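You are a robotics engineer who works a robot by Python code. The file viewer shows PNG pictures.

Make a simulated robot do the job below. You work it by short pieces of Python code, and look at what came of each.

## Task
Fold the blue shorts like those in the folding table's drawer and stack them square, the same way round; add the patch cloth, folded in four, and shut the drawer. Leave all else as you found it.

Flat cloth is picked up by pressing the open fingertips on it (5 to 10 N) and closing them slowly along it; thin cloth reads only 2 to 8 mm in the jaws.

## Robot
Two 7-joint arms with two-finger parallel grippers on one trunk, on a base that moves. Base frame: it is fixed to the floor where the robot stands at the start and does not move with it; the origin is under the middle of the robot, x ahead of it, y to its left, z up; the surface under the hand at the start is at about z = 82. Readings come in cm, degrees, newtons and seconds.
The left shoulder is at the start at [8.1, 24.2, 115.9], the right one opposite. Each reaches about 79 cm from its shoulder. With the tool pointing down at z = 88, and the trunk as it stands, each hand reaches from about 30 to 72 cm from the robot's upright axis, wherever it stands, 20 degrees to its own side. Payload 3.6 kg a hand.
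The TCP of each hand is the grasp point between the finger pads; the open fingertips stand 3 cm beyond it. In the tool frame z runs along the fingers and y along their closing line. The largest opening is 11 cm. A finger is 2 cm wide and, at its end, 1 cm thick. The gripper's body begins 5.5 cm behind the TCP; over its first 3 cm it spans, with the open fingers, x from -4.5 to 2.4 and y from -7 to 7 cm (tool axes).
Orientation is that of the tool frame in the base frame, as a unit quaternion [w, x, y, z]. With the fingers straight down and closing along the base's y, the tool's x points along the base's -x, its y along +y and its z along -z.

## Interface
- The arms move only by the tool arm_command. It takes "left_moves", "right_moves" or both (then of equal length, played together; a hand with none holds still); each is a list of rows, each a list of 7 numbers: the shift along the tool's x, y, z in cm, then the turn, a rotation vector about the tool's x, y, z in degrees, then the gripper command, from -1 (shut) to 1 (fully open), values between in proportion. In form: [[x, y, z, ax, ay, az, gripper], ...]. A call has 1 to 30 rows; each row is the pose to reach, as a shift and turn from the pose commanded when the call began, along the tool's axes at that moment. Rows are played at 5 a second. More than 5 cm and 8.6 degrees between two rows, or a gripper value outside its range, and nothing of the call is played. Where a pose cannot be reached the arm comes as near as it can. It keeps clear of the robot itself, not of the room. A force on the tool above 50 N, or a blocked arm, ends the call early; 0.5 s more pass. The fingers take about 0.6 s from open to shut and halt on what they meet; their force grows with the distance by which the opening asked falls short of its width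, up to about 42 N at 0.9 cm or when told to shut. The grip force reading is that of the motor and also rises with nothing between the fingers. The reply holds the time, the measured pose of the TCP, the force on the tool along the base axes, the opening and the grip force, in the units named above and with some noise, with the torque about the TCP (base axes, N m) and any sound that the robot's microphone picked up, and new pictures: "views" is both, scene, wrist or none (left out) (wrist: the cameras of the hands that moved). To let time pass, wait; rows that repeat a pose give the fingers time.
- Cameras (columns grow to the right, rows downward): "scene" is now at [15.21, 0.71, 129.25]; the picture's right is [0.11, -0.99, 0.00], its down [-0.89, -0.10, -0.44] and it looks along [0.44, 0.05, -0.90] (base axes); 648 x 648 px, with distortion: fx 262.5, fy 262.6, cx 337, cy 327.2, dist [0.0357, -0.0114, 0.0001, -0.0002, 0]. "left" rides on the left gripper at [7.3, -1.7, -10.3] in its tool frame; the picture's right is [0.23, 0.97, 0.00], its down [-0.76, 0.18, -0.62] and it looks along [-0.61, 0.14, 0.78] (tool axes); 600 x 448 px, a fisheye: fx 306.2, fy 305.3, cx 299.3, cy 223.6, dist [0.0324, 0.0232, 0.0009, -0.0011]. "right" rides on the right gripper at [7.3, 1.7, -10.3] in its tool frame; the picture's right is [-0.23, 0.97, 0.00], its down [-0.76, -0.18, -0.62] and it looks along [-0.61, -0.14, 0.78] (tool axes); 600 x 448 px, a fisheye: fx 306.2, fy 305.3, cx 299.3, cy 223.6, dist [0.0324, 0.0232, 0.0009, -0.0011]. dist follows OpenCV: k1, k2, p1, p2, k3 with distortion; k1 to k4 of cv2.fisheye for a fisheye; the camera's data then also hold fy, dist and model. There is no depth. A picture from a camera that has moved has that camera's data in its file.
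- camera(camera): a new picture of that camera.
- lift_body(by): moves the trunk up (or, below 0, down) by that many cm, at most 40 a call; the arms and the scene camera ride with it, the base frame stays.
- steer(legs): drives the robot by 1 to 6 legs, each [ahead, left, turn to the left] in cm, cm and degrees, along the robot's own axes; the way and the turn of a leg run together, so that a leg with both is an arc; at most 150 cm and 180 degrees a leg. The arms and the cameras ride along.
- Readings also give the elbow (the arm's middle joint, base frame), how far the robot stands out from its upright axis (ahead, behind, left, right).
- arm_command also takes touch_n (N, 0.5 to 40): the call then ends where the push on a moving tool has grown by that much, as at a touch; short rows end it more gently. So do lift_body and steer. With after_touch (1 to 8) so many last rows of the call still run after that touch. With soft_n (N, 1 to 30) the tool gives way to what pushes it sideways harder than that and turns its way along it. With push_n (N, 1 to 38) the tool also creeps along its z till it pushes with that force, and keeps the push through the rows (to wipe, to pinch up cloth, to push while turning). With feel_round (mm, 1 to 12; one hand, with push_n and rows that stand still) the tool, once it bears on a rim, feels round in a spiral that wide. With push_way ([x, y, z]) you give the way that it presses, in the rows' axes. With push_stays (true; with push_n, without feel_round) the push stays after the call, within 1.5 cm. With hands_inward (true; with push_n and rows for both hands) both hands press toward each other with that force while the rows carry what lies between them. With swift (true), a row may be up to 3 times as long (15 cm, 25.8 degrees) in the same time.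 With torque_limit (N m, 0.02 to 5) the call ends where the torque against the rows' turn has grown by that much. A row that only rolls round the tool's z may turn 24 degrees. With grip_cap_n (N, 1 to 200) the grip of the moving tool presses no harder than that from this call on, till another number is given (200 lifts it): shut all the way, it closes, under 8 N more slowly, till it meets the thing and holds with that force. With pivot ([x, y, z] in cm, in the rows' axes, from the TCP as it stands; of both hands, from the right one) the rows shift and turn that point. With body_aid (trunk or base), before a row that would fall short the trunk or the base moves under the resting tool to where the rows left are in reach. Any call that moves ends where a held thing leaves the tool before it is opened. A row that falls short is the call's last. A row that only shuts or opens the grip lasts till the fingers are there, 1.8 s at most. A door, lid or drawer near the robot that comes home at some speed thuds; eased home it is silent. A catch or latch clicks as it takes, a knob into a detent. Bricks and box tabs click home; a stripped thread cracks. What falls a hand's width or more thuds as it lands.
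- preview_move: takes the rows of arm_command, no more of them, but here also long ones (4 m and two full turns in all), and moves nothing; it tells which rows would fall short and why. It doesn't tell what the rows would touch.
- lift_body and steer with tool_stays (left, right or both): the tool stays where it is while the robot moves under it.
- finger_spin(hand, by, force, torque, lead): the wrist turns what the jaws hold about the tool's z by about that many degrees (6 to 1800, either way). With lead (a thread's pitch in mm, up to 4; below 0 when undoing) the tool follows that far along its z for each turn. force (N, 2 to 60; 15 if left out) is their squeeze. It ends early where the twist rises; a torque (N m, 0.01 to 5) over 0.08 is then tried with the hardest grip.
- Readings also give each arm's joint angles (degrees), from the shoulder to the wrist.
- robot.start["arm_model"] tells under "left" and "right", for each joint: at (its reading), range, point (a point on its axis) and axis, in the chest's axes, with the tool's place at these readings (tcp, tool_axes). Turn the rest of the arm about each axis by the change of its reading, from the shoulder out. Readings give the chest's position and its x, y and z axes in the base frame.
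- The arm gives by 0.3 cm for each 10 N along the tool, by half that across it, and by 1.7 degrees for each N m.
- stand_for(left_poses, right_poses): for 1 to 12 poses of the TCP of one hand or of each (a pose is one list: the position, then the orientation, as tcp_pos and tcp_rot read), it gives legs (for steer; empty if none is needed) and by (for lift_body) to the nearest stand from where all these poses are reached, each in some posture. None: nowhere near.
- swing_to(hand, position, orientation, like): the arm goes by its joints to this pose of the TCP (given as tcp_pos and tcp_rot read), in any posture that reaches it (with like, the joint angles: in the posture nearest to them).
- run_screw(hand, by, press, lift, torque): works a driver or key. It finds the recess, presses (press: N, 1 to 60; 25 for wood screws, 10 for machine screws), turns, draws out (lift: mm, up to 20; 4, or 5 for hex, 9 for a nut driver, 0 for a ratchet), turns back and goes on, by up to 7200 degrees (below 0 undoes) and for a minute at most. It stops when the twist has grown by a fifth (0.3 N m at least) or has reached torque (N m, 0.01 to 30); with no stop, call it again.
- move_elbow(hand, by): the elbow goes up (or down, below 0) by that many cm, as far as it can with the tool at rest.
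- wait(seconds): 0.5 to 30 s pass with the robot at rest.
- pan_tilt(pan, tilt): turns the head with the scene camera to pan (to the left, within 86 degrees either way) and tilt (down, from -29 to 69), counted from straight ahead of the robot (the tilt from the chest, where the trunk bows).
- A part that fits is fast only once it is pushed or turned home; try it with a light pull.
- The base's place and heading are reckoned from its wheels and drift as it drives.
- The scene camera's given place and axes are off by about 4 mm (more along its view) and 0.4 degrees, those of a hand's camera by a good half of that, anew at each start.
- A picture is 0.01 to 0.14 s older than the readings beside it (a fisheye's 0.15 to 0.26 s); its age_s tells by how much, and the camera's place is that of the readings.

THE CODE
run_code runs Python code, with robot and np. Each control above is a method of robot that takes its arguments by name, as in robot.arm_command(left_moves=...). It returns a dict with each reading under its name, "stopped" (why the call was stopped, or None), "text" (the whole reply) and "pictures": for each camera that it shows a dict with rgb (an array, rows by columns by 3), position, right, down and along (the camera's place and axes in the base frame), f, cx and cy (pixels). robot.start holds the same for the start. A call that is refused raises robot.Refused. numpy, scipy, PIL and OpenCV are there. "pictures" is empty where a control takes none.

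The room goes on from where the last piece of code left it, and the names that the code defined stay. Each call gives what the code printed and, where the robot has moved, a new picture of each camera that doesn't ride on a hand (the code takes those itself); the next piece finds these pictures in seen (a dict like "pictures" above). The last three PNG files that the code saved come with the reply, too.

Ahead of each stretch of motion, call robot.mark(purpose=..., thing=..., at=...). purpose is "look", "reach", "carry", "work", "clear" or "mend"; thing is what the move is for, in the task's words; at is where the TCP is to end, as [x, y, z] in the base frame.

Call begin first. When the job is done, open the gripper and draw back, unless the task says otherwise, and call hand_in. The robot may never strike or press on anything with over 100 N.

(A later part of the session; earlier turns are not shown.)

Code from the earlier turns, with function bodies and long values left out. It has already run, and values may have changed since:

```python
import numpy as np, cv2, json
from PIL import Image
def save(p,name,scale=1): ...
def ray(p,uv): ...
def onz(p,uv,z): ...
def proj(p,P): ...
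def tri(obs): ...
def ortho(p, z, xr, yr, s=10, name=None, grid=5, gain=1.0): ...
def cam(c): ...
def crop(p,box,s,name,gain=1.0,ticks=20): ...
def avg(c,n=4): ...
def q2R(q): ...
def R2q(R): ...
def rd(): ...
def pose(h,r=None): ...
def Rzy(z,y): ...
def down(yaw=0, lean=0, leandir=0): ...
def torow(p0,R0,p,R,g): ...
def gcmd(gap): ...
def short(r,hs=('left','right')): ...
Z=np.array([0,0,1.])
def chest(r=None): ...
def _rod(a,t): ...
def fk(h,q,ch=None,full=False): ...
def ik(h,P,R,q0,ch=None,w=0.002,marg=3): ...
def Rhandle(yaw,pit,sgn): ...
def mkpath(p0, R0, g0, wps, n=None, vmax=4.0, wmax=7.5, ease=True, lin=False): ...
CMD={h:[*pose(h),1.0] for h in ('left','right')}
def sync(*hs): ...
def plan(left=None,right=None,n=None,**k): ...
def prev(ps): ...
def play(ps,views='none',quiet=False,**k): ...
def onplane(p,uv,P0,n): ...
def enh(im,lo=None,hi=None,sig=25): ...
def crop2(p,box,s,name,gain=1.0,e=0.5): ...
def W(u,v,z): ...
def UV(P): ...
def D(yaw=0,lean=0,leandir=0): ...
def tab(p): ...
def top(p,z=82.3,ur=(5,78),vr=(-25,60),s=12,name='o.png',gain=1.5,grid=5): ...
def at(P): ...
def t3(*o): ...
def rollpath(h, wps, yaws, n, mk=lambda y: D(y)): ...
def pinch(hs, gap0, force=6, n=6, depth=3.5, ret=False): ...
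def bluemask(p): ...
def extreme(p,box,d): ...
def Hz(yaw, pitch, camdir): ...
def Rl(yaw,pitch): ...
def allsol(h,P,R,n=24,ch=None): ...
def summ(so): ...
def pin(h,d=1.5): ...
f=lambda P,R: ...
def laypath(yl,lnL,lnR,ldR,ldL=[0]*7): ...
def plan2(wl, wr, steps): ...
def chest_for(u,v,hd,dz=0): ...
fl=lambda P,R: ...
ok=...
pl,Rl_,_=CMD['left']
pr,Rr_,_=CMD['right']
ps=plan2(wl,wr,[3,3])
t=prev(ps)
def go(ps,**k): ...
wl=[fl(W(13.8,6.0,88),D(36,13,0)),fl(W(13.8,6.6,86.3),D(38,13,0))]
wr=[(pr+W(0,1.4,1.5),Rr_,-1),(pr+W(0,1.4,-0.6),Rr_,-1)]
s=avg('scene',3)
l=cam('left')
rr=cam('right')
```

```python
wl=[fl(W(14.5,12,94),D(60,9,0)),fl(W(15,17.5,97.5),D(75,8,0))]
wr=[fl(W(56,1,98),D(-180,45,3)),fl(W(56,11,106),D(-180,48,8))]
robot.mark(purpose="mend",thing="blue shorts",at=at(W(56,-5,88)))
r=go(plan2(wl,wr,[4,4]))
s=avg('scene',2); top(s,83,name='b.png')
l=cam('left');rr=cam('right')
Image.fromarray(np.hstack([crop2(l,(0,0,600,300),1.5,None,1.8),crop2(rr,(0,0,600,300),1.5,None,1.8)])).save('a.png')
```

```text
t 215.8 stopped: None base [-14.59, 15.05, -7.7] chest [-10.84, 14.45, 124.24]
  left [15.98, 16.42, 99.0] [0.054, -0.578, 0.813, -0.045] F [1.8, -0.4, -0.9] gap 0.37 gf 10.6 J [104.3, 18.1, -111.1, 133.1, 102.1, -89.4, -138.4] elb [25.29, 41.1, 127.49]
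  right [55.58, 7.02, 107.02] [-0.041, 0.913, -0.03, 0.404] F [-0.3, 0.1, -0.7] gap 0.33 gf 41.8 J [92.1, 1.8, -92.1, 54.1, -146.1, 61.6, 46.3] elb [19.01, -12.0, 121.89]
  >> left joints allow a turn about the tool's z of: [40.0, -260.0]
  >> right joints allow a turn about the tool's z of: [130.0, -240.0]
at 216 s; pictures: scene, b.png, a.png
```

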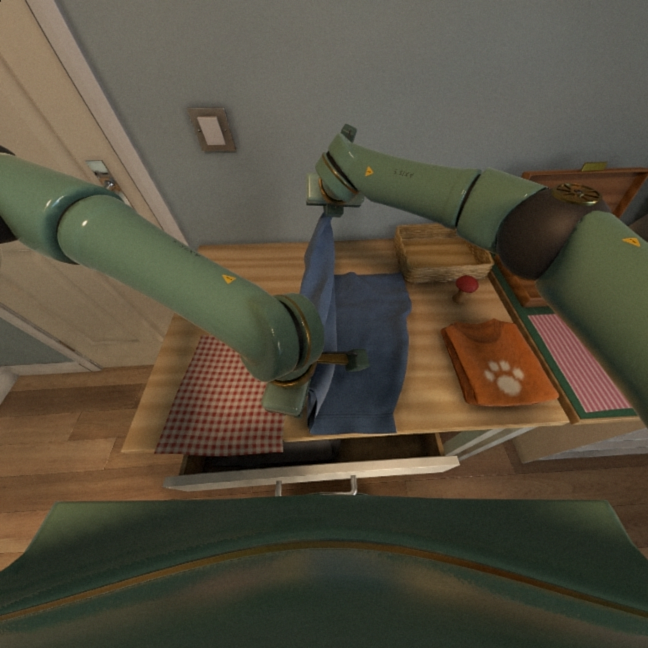

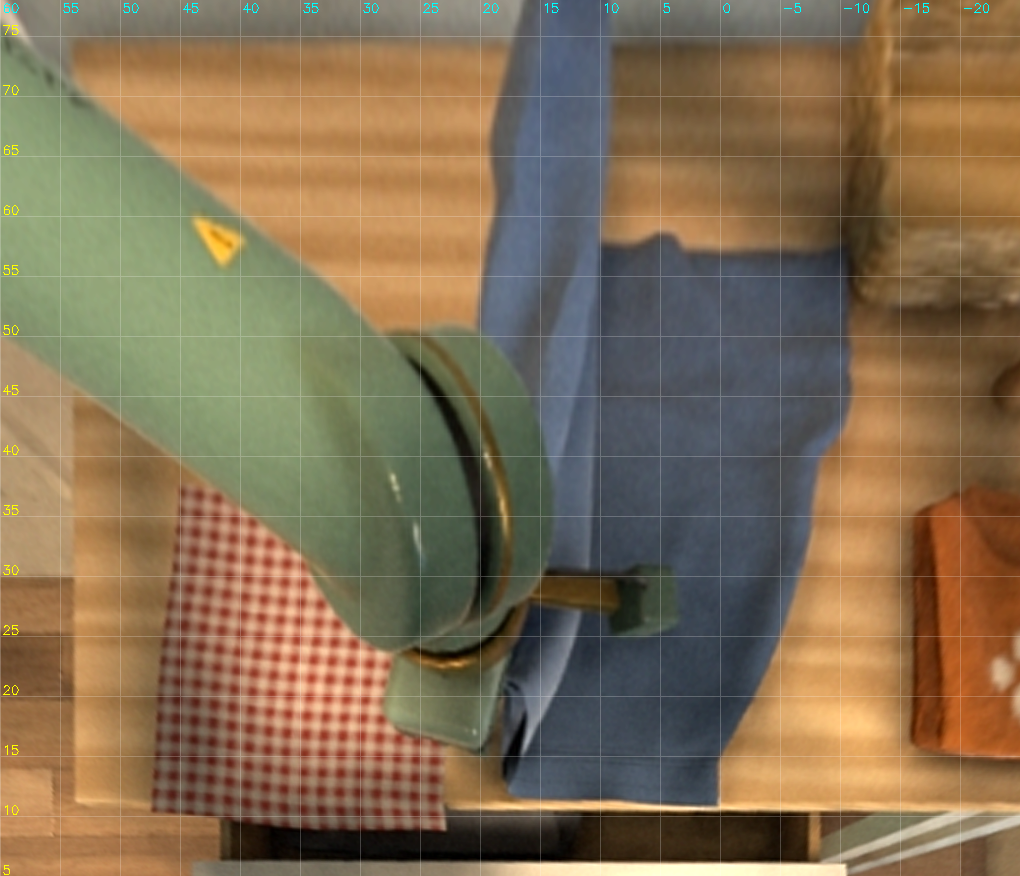

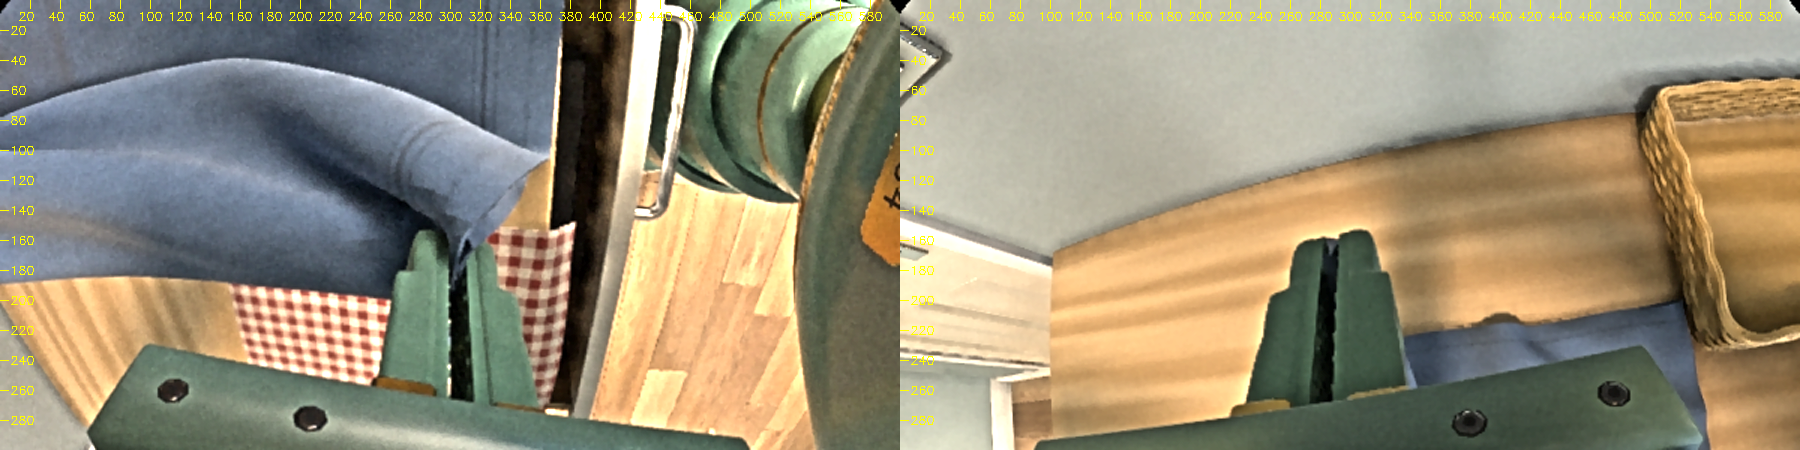

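```python
wl=[fl(W(14.5,15.5,93.5),D(68,9,0)),fl(W(14,9.8,89.7),D(48,11,0)),fl(W(13.6,6.0,86.5),D(36,13,0))]
wr=[fl(W(56,8.5,100.5),D(-180,47,6)),fl(W(56,0,93.5),D(-180,46,2)),fl(W(56,-5.4,87),D(-180,46,0))]
r=go(plan2(wl,wr,[3,4,4]))
s=avg('scene',2); top(s,83,name='b.png')
l=cam('left');rr=cam('right')
Image.fromarray(np.hstack([crop2(l,(0,0,600,300),1.5,None,1.8),crop2(rr,(0,0,600,300),1.5,None,1.8)])).save('a.png')
```

```text
t 219.8 stopped: None base [-14.59, 15.05, -7.7] chest [-10.88, 14.46, 124.36]
  left [13.61, 5.05, 87.98] [0.109, -0.272, 0.955, -0.038] F [1.9, -0.1, -0.6] gap 0.37 gf 10.3 J [86.2, -6.5, -117.0, 107.7, 87.9, -91.6, -170.0] elb [23.19, 28.01, 117.7]
  right [54.49, -9.28, 88.11] [0.015, 0.92, -0.031, 0.39] F [-1.1, 0.1, 0.0] gap 0.33 gf 42.1 J [73.5, 12.6, -93.4, 44.3, -150.8, 39.5, 47.4] elb [15.6, -17.59, 112.2]
  >> left joints allow a turn about the tool's z of: [0.0, -340.0]
  >> right joints allow a turn about the tool's z of: [140.0, -250.0]
at 220 s; pictures: scene, b.png, a.png
```

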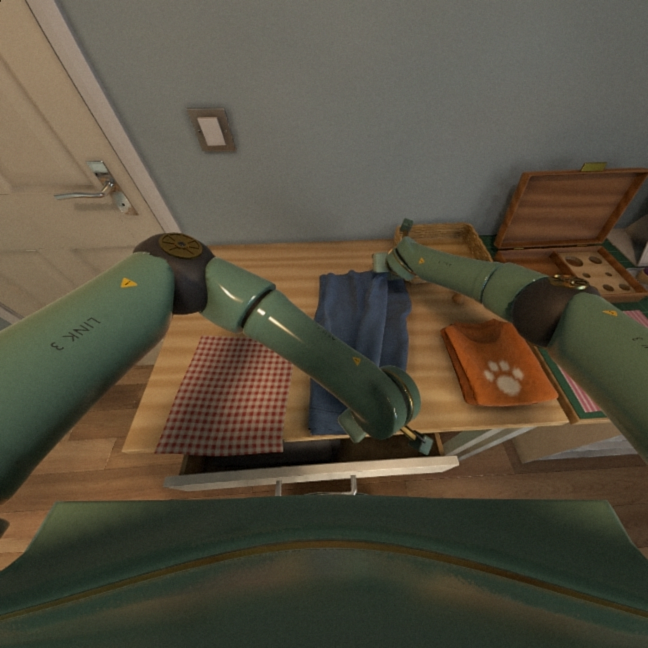

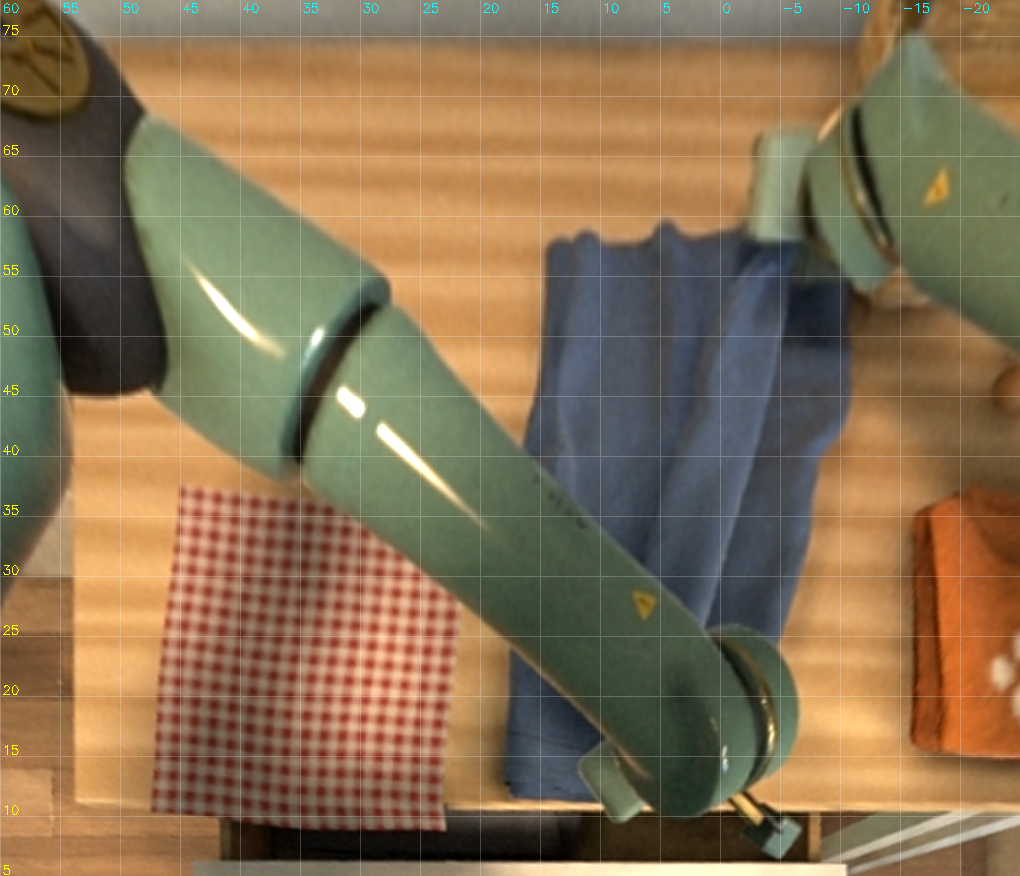

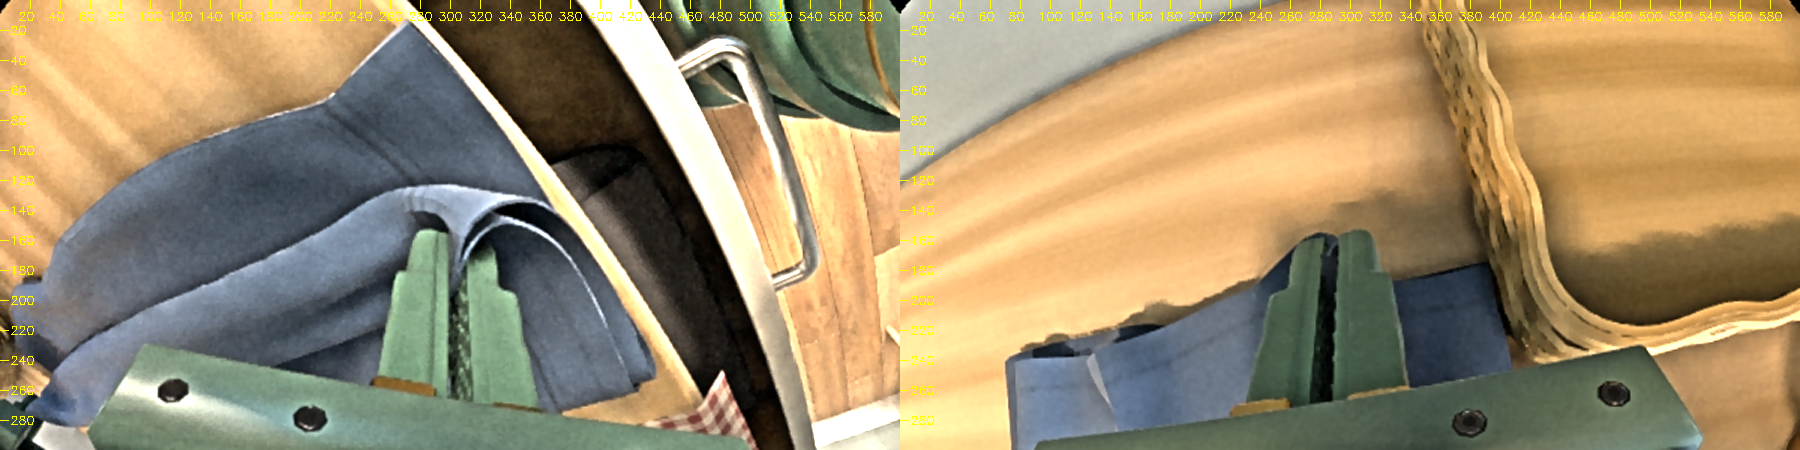

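```python
o=lambda w,g:(w[0],w[1],g)
wl=[fl(W(13.6,4.3,85.4),D(38,12,-10)),o(fl(W(13.6,3.6,85.3),D(39,12,-15)),gcmd(1.8)),o(fl(W(13.6,-2.5,85.3),D(45,14,-45)),gcmd(1.8))]
wr=[fl(W(56,-7.5,85.8),D(-180,46,0)),o(fl(W(56,-7.7,85.8),D(-180,46,0)),gcmd(1.6)),o(fl(W(55,-7.5,92),D(-180,44,0)),gcmd(2))]
robot.mark(purpose="clear",thing="blue shorts",at=at(wl[-1][0]))
r=go(plan2(wl,wr,[2,2,4]))
s=avg('scene',2); top(s,83,name='b.png')
l=cam('left');rr=cam('right')
Image.fromarray(np.hstack([crop2(l,(0,0,600,300),1.5,None,1.8),crop2(rr,(0,0,600,300),1.5,None,1.8)])).save('a.png')
```

```text
t 222.2 stopped: None base [-14.59, 15.05, -7.7] chest [-10.86, 14.46, 124.21]
  left [13.07, -3.16, 86.69] [0.042, -0.346, 0.931, -0.111] F [1.0, 0.4, -0.4] gap 1.81 gf 0.4 J [78.8, -11.7, -112.0, 94.2, 81.1, -82.6, -171.5] elb [21.2, 25.41, 114.19]
  right [53.36, -11.33, 93.12] [0.013, 0.927, -0.034, 0.375] F [0.4, -0.2, -0.1] gap 2.0 gf 0.0 J [80.4, 21.4, -96.0, 58.9, -147.1, 47.9, 45.2] elb [15.3, -22.18, 115.7]
  >> left joints allow a turn about the tool's z of: [0.0, -360.0]
  >> right joints allow a turn about the tool's z of: [140.0, -250.0]
at 222 s; pictures: scene, b.png, a.png
```

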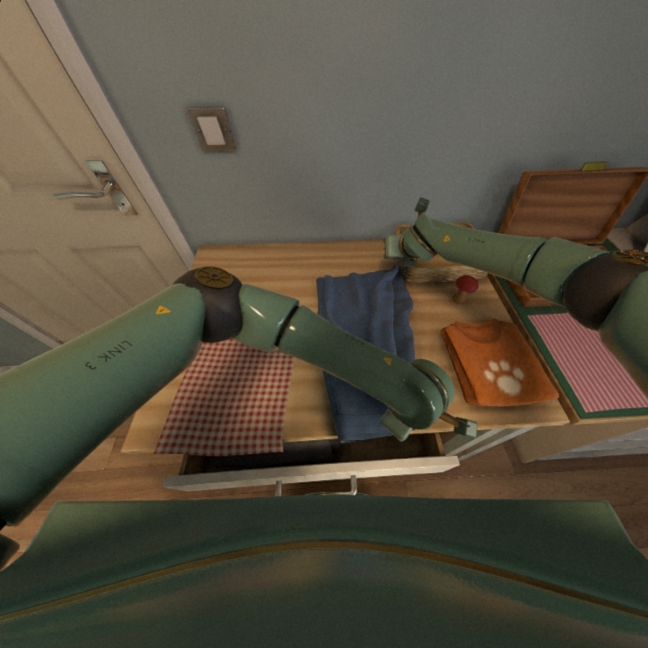

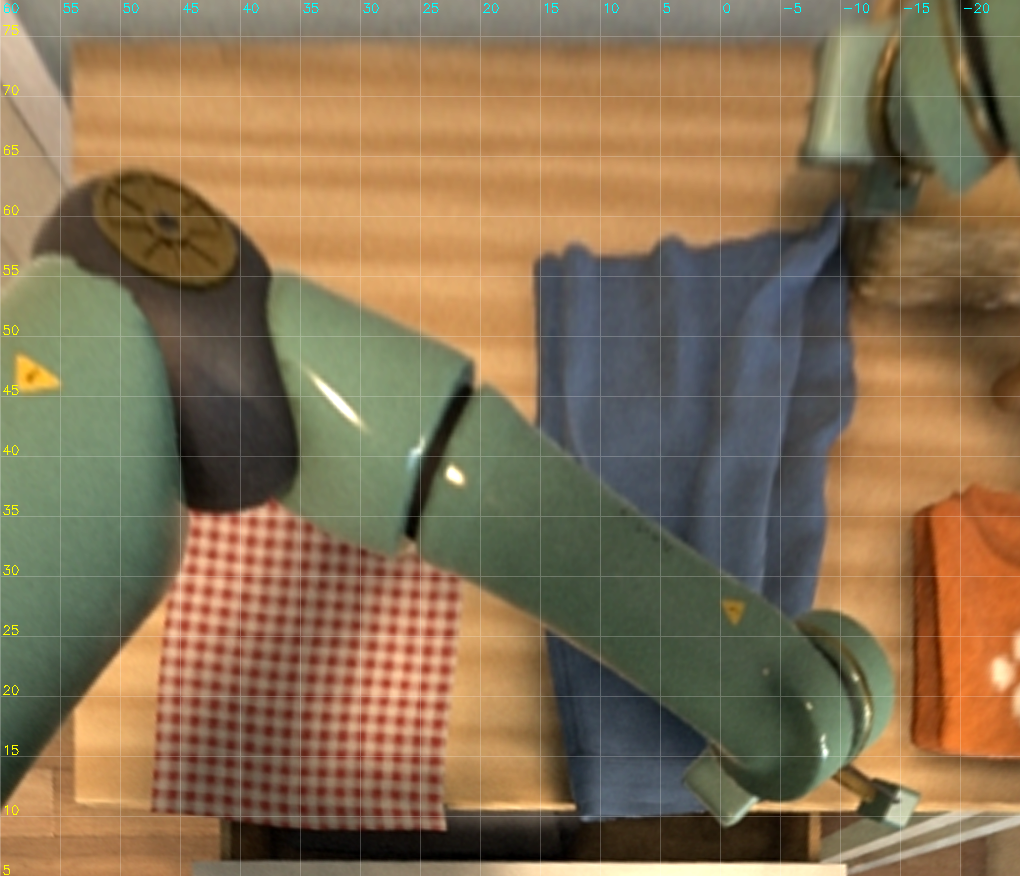

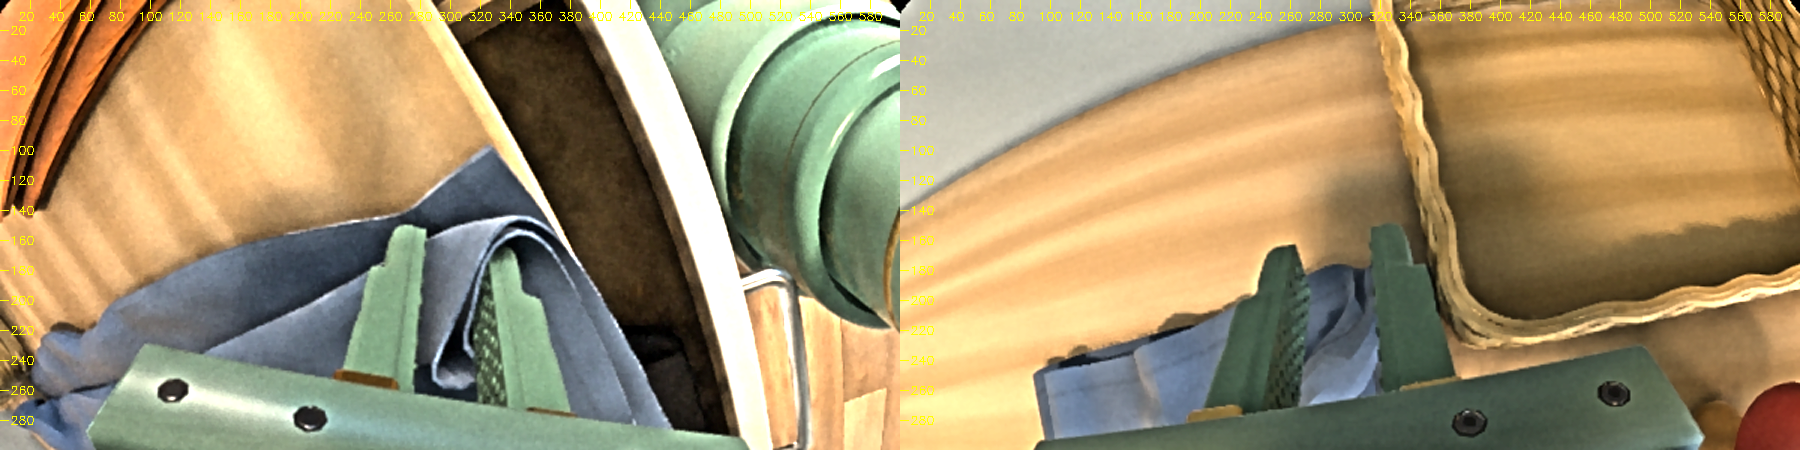

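```python
pl,Rl_,_=CMD['left']; pr,Rr_,_=CMD['right']
wl=[(pl+W(1.8,-0.5,3.5),D(47,10,-45),gcmd(3)),(pl+W(4,6,9),D(65,8,-30),gcmd(5)),(W(24,36,100),D(90,8,0),gcmd(6))]
wr=[(pr+W(-1,0,2),Rr_,gcmd(4)),(W(48,-9,98),D(-180,35,0),gcmd(5)),(W(32,-12,99),D(-180,12,0),gcmd(6))]
robot.mark(purpose="clear",thing="blue shorts",at=at(wl[-1][0]))
r=go(plan2(wl,wr,[2,3,8]))
S16=avg('scene',6); top(S16,83,name='b.png')
rr=avg('right',6); crop2(rr,(0,0,600,300),1.8,'a.png',1.8)
```

```text
TOO FAST left 5.3 6.0
NOT PLAYED: left hand would fall short: row 2 (row 2: joint 7 at its end (1 is at the shoulder); short by 2.0 cm and 2.0 degrees; another posture of the arm reaches the last pose; with body_aid the robot looks for a place from which the rows are in reach)
at 222 s; pictures: scene, b.png, a.png
```

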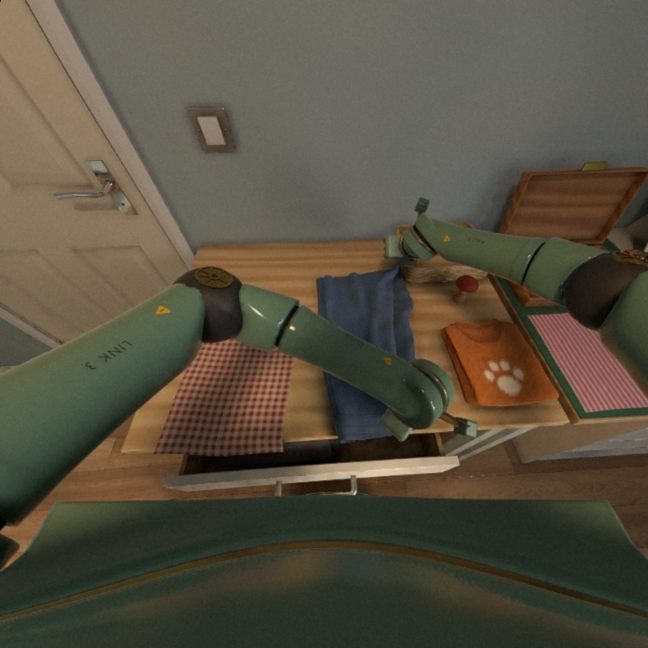

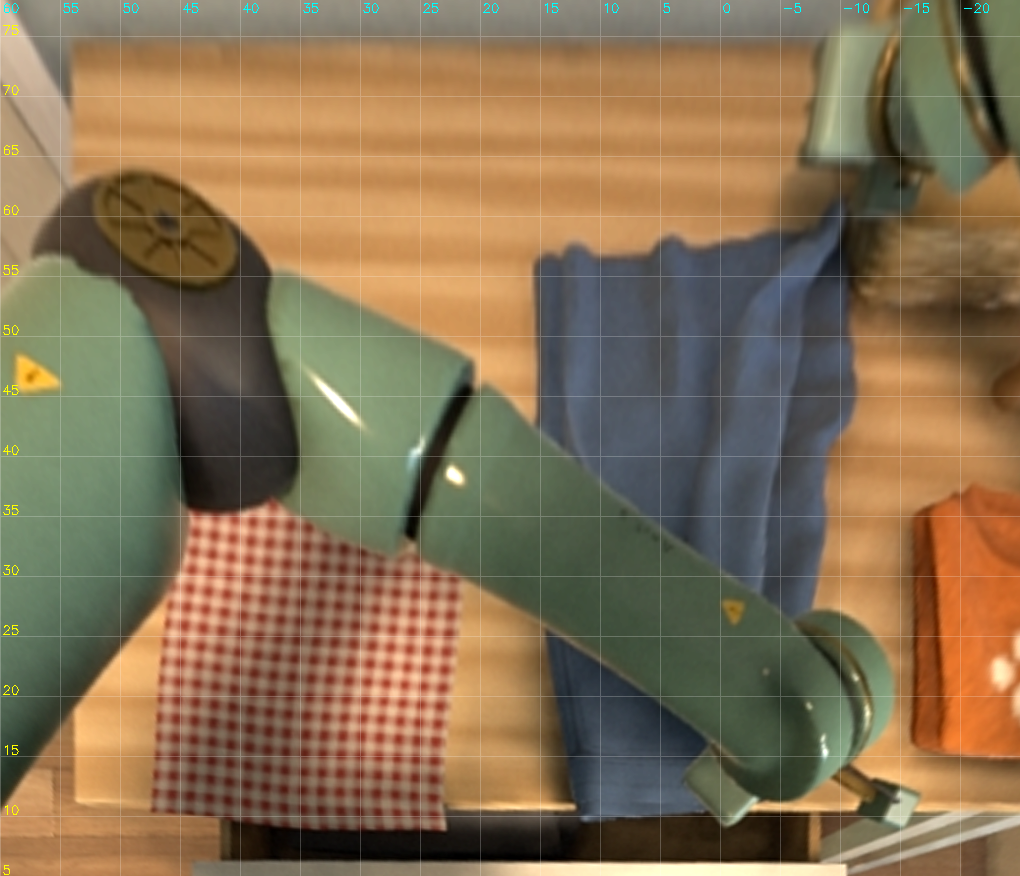

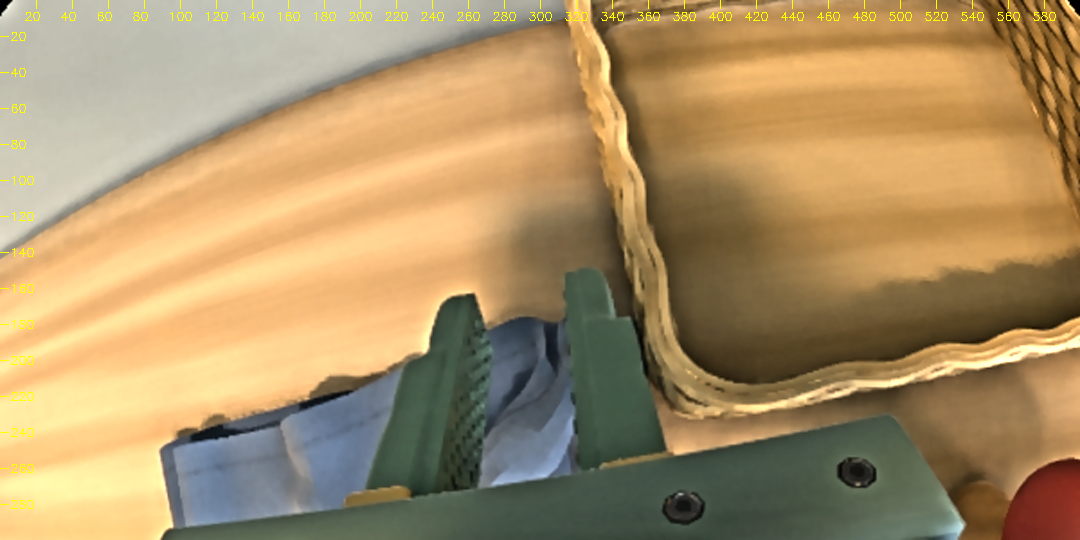

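```python
wl=[(pl+W(1.5,-0.3,3.5),D(55,13,-45),gcmd(3)),(pl+W(4,6,9),D(72,9,-30),gcmd(5)),(W(24,36,100),D(95,8,0),gcmd(6))]
r=go(plan2(wl,wr,[2,3,10]))
S16=avg('scene',6); top(S16,83,name='b.png')
rr=avg('right',6); crop2(rr,(0,0,600,300),1.8,'a.png',1.8)
crop2(S16,(290,250,450,460),5,'c.png',1.8)
```

```text
t 226.2 stopped: None base [-14.59, 15.05, -7.7] chest [-10.9, 14.47, 124.37]
  left [26.55, 34.24, 100.0] [-0.045, 0.709, -0.702, 0.051] F [1.1, -1.0, -0.7] gap 6.03 gf 0.1 J [100.5, 60.7, -107.0, 130.8, 102.8, -91.8, -162.3] elb [15.28, 61.41, 124.81]
  right [31.16, -14.17, 99.09] [0.006, 0.994, -0.036, 0.105] F [0.4, 0.0, 0.1] gap 5.99 gf 0.1 J [96.7, 48.4, -103.1, 107.7, -128.7, 85.0, 34.1] elb [7.5, -34.11, 123.9]
  >> left joints allow a turn about the tool's z of: [10.0, -340.0]
  >> right joints allow a turn about the tool's z of: [160.0, -220.0]
at 226 s; pictures: scene, b.png, a.png, c.png
```

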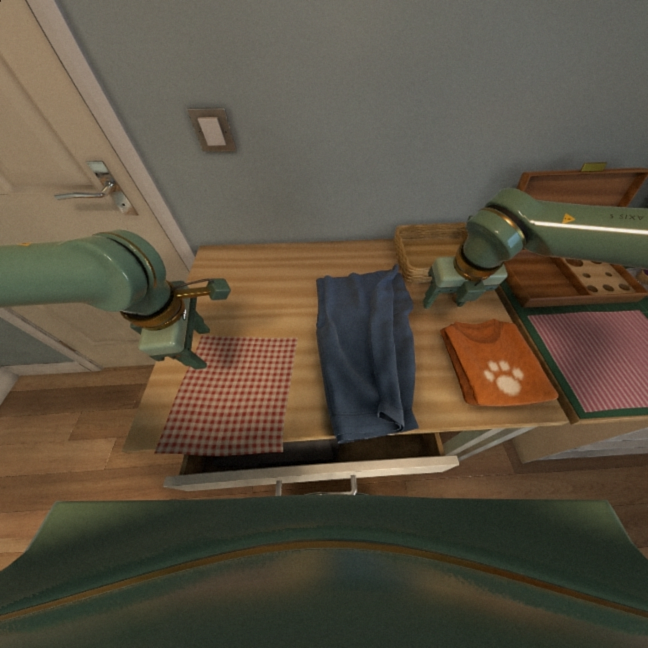

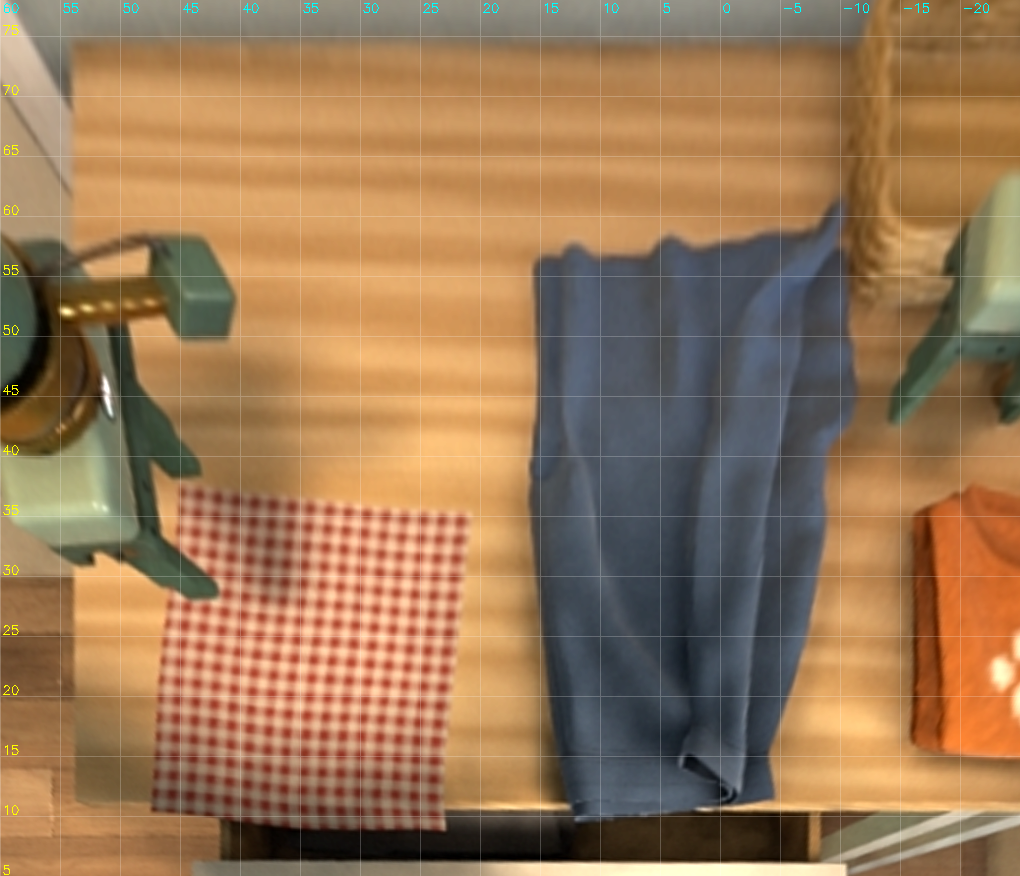

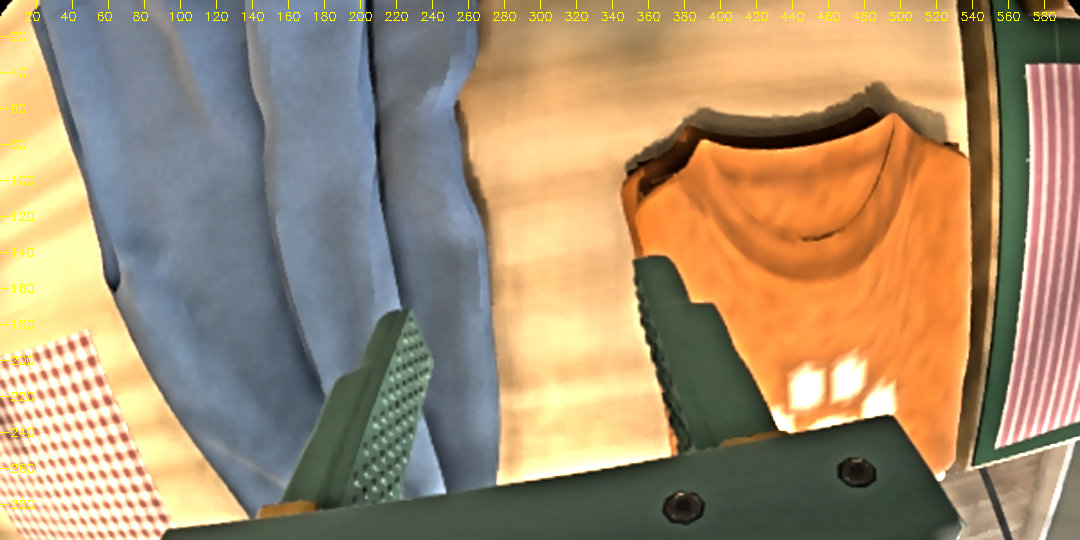

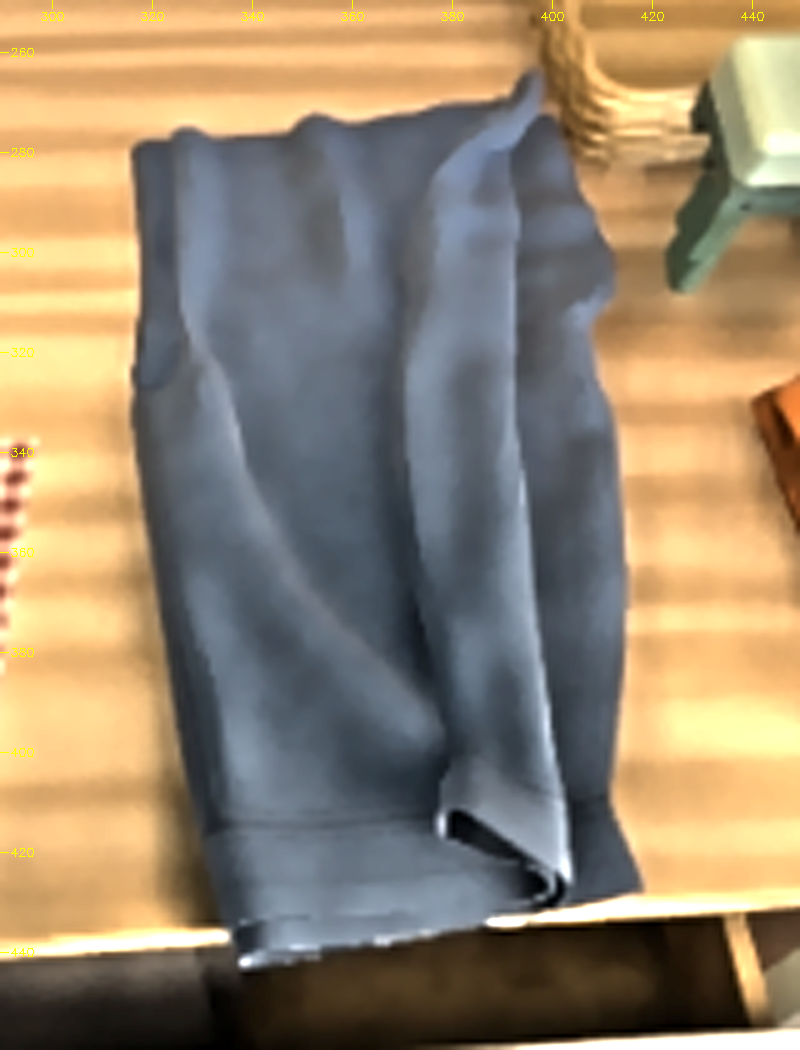

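```python
rrA=rr
tg=W(27,1.5,93)
robot.mark(purpose="mend",thing="blue shorts",at=at(W(27,1.5,87)))
r=go(plan(right=[(tg,D(-180,8,0),gcmd(4.5))],vmax=3))
rrB=avg('right',8); crop2(rrB,(120,0,480,300),3,'a.png',1.7)
L16=avg('left',6); crop2(L16,(100,0,600,200),2.2,'b.png',1.8)
```

```text
t 227.7 stopped: None base [-14.59, 15.05, -7.7] chest [-10.9, 14.49, 124.37]
  right [27.1, -0.37, 93.0] [0.005, 0.997, -0.036, 0.071] F [0.6, -0.1, 0.2] gap 4.51 gf 0.2 J [87.8, 28.9, -103.7, 108.6, -137.1, 88.9, 54.5] elb [14.1, -26.0, 119.48]
  >> right joints allow a turn about the tool's z of: [140.0, -250.0]
at 228 s; pictures: scene, a.png, b.png
```

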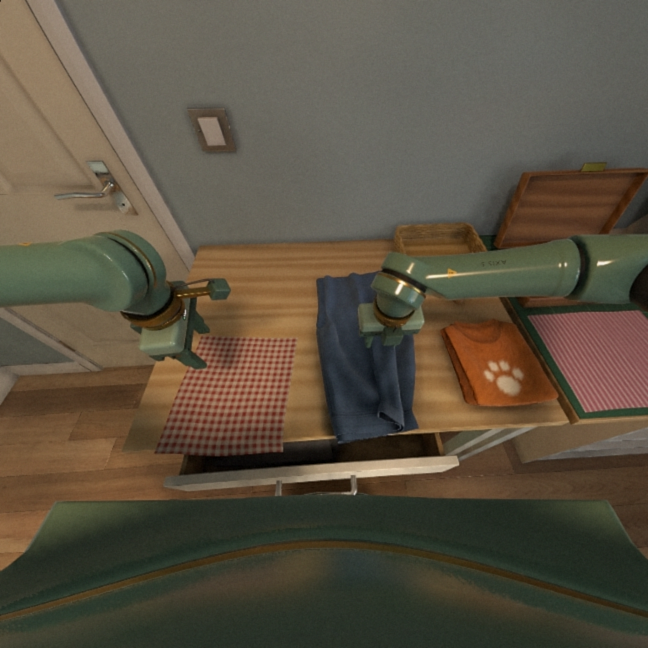

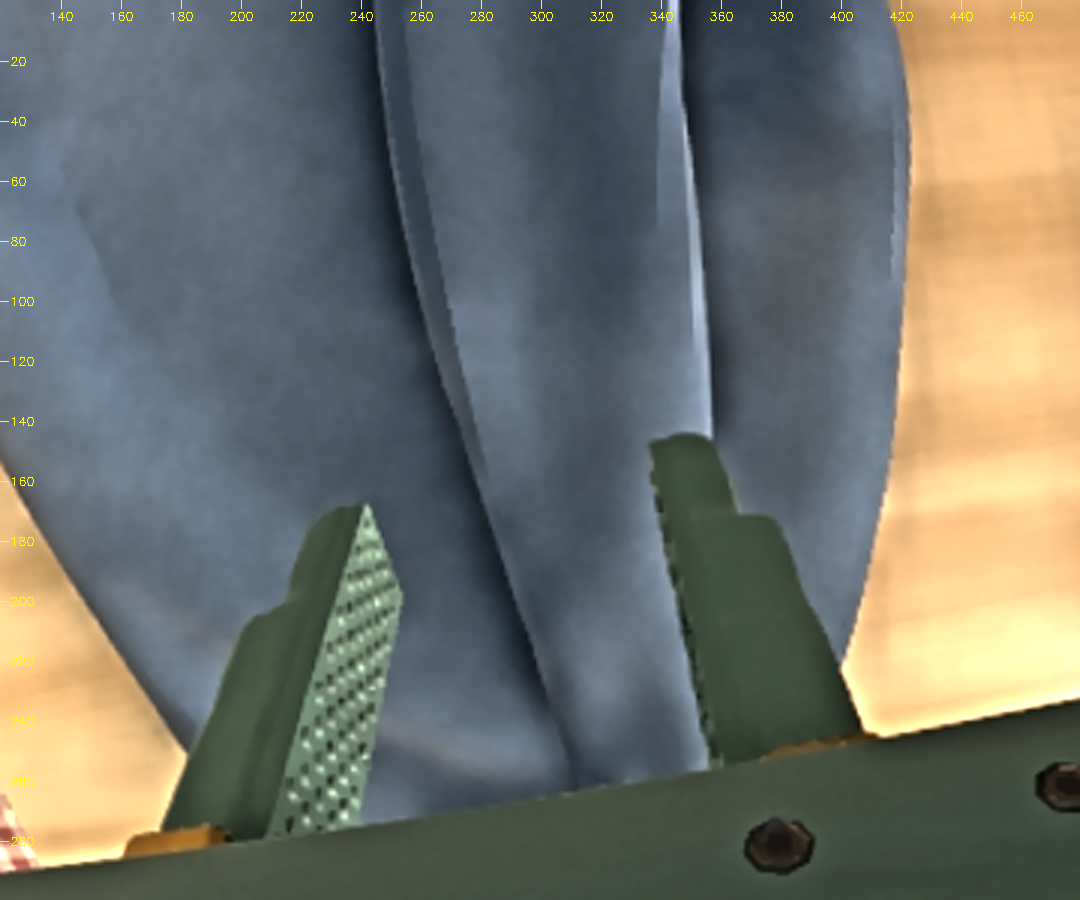

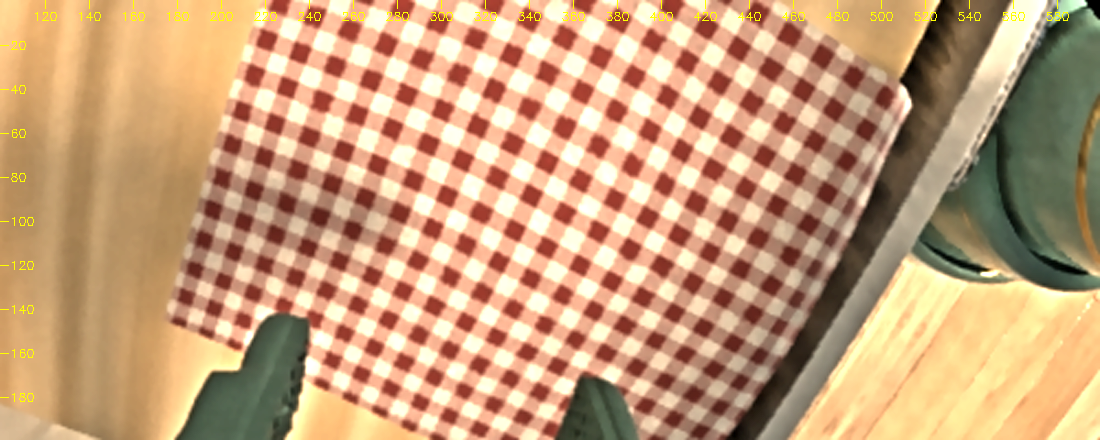

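```python
eA=[(137,20),(140,50),(147,80),(146,100),(150,130),(158,160),(168,190),(178,215)]
eB=[(245,10),(250,60),(258,100),(270,135),(282,170),(295,205),(308,245)]
fA=[(205,20),(208,60),(210,100),(215,140),(222,170)]
fB=[(347,20),(351,70),(356,130)]
for z in (83,84,85,86):
    a=UV(onz(rrA,eA,z));b=UV(onz(rrB,eB,z)); us=[24,28,32]
    ia=np.interp(us,a[::-1,0],a[::-1,1]); ib=np.interp(us,b[::-1,0],b[::-1,1])
    a=UV(onz(rrA,fA,z));b=UV(onz(rrB,fB,z)); 
    print(z,'free edge',ia,ib,' fold',np.interp([32],a[::-1,0],a[::-1,1]),np.interp([32],b[::-1,0],b[::-1,1]))
print('B corner', [UV(onz(S16,(377.5,415),z)) for z in (84,85,86)])
```

```text
83 free edge [3.17 3.17 3.1 ] [3.34 3.62 3.72]  fold [-3.38] [-2.82]
84 free edge [2.57 2.57 2.51] [3.14 3.43 3.54]  fold [-3.73] [-2.69]
85 free edge [1.96 1.96 1.91] [2.94 3.23 3.36]  fold [-4.09] [-2.56]
86 free edge [1.35 1.35 1.32] [2.74 3.04 3.18]  fold [-4.44] [-2.43]
B corner [array([[14.2 ,  3.54, 84.  ]]), array([[13.9 ,  3.72, 85.  ]]), array([[13.59,  3.89, 86.  ]])]
at 228 s; pictures: none, as the robot has not moved
```

```python
Rk=D(-90,0,0)
ps=plan(right=[(W(28.5,6.2,88.5),Rk,gcmd(10))],vmax=2)
robot.mark(purpose="mend",thing="blue shorts",at=at(W(28.5,-10,86)))
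r=go(ps)
p,R,g=CMD['right']
r=play({'right':[(p-Z*0.4*(i+1),R,g) for i in range(9)]},touch_n=1.5)
print(UV(pose('right')[0]))
rr=avg('right',3); crop2(rr,(60,0,540,300),2.2,'a.png',1.7)
```

```text
t 231.0 stopped: None base [-14.59, 15.05, -7.7] chest [-10.87, 14.5, 124.26]
  right [28.93, 4.21, 88.55] [0.001, 0.733, 0.681, -0.001] F [0.4, -0.1, 0.4] gap 10.03 gf 0.0 J [92.2, 14.0, -116.2, 90.3, -115.0, 74.5, -36.2] elb [17.59, -18.8, 120.81]
  >> right joints allow a turn about the tool's z of: [230.0, -140.0]
t 233.4 stopped: stopped in row 9 (right hand): the force on the tool changed by as much as was asked; the commanded pose now lies on the row's line, as far along as the tool got base [-14.59, 15.05, -7.7] chest [-10.9, 14.49, 124.26]
  right [28.96, 4.22, 85.49] [0.002, 0.733, 0.68, -0.001] F [0.0, -0.4, 1.4] gap 10.03 gf 0.1 J [88.5, 12.7, -117.3, 86.7, -116.5, 72.0, -35.9] elb [17.51, -18.1, 118.8]
  >> right joints allow a turn about the tool's z of: [230.0, -140.0]
  >> stopped in row 9 (right hand): the force on the tool changed by as much as was asked; the commanded pose now lies on the row's line, as far along as the tool got
[28.6   6.23 85.49]
at 233 s; pictures: scene, a.png
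```

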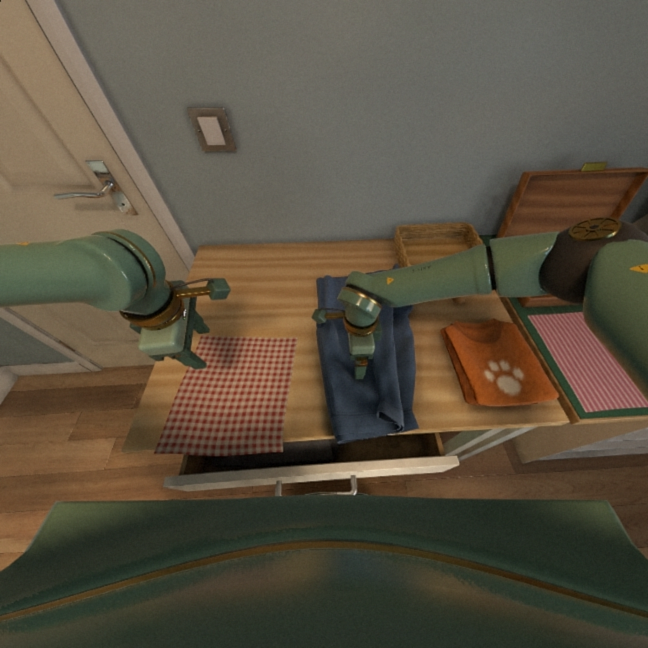

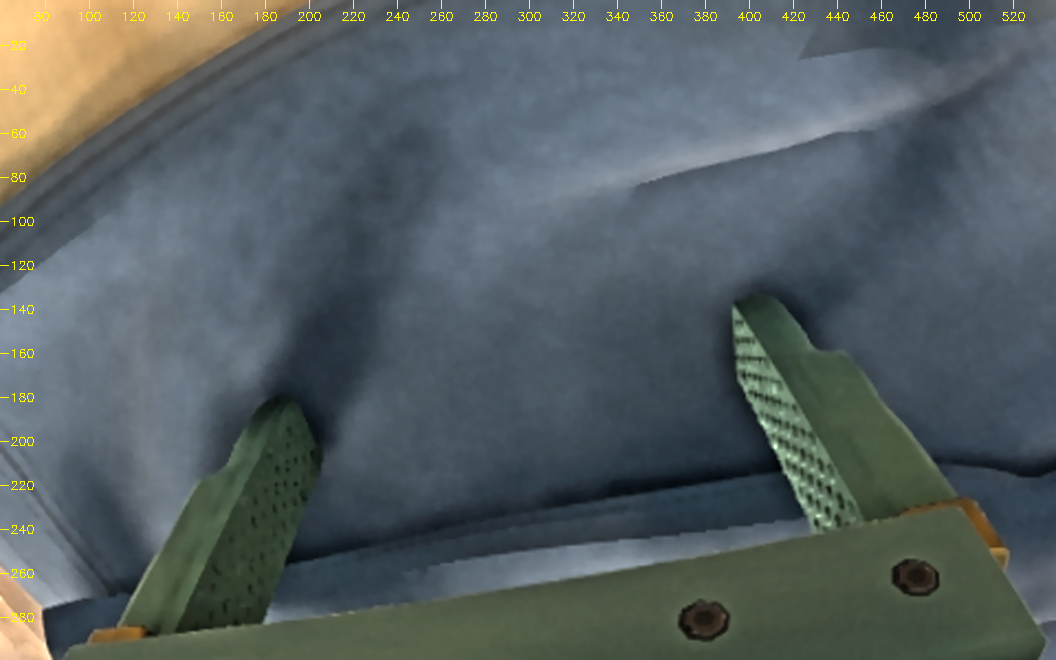

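```python
wr=[(W(28.6,5.6,86.05),Rk,gcmd(10)),(W(28.6,-2,86.15),Rk,gcmd(10))]
r=go(plan2(None,wr,[1,6]))
rr=avg('right',3); crop2(rr,(60,0,540,300),2.2,'a.png',1.7)
s=avg('scene',3); top(s,83,name='b.png')
```

```text
t 235.2 stopped: None base [-14.59, 15.05, -7.7] chest [-10.88, 14.46, 124.26]
  right [28.38, -4.08, 86.08] [-0.002, 0.73, 0.683, 0.002] F [0.0, -0.1, -0.1] gap 10.03 gf 0.0 J [91.1, 25.8, -119.4, 94.3, -116.5, 69.1, -41.4] elb [14.91, -24.89, 120.18]
  >> right joints allow a turn about the tool's z of: [240.0, -130.0]
at 236 s; pictures: scene, a.png, b.png
```

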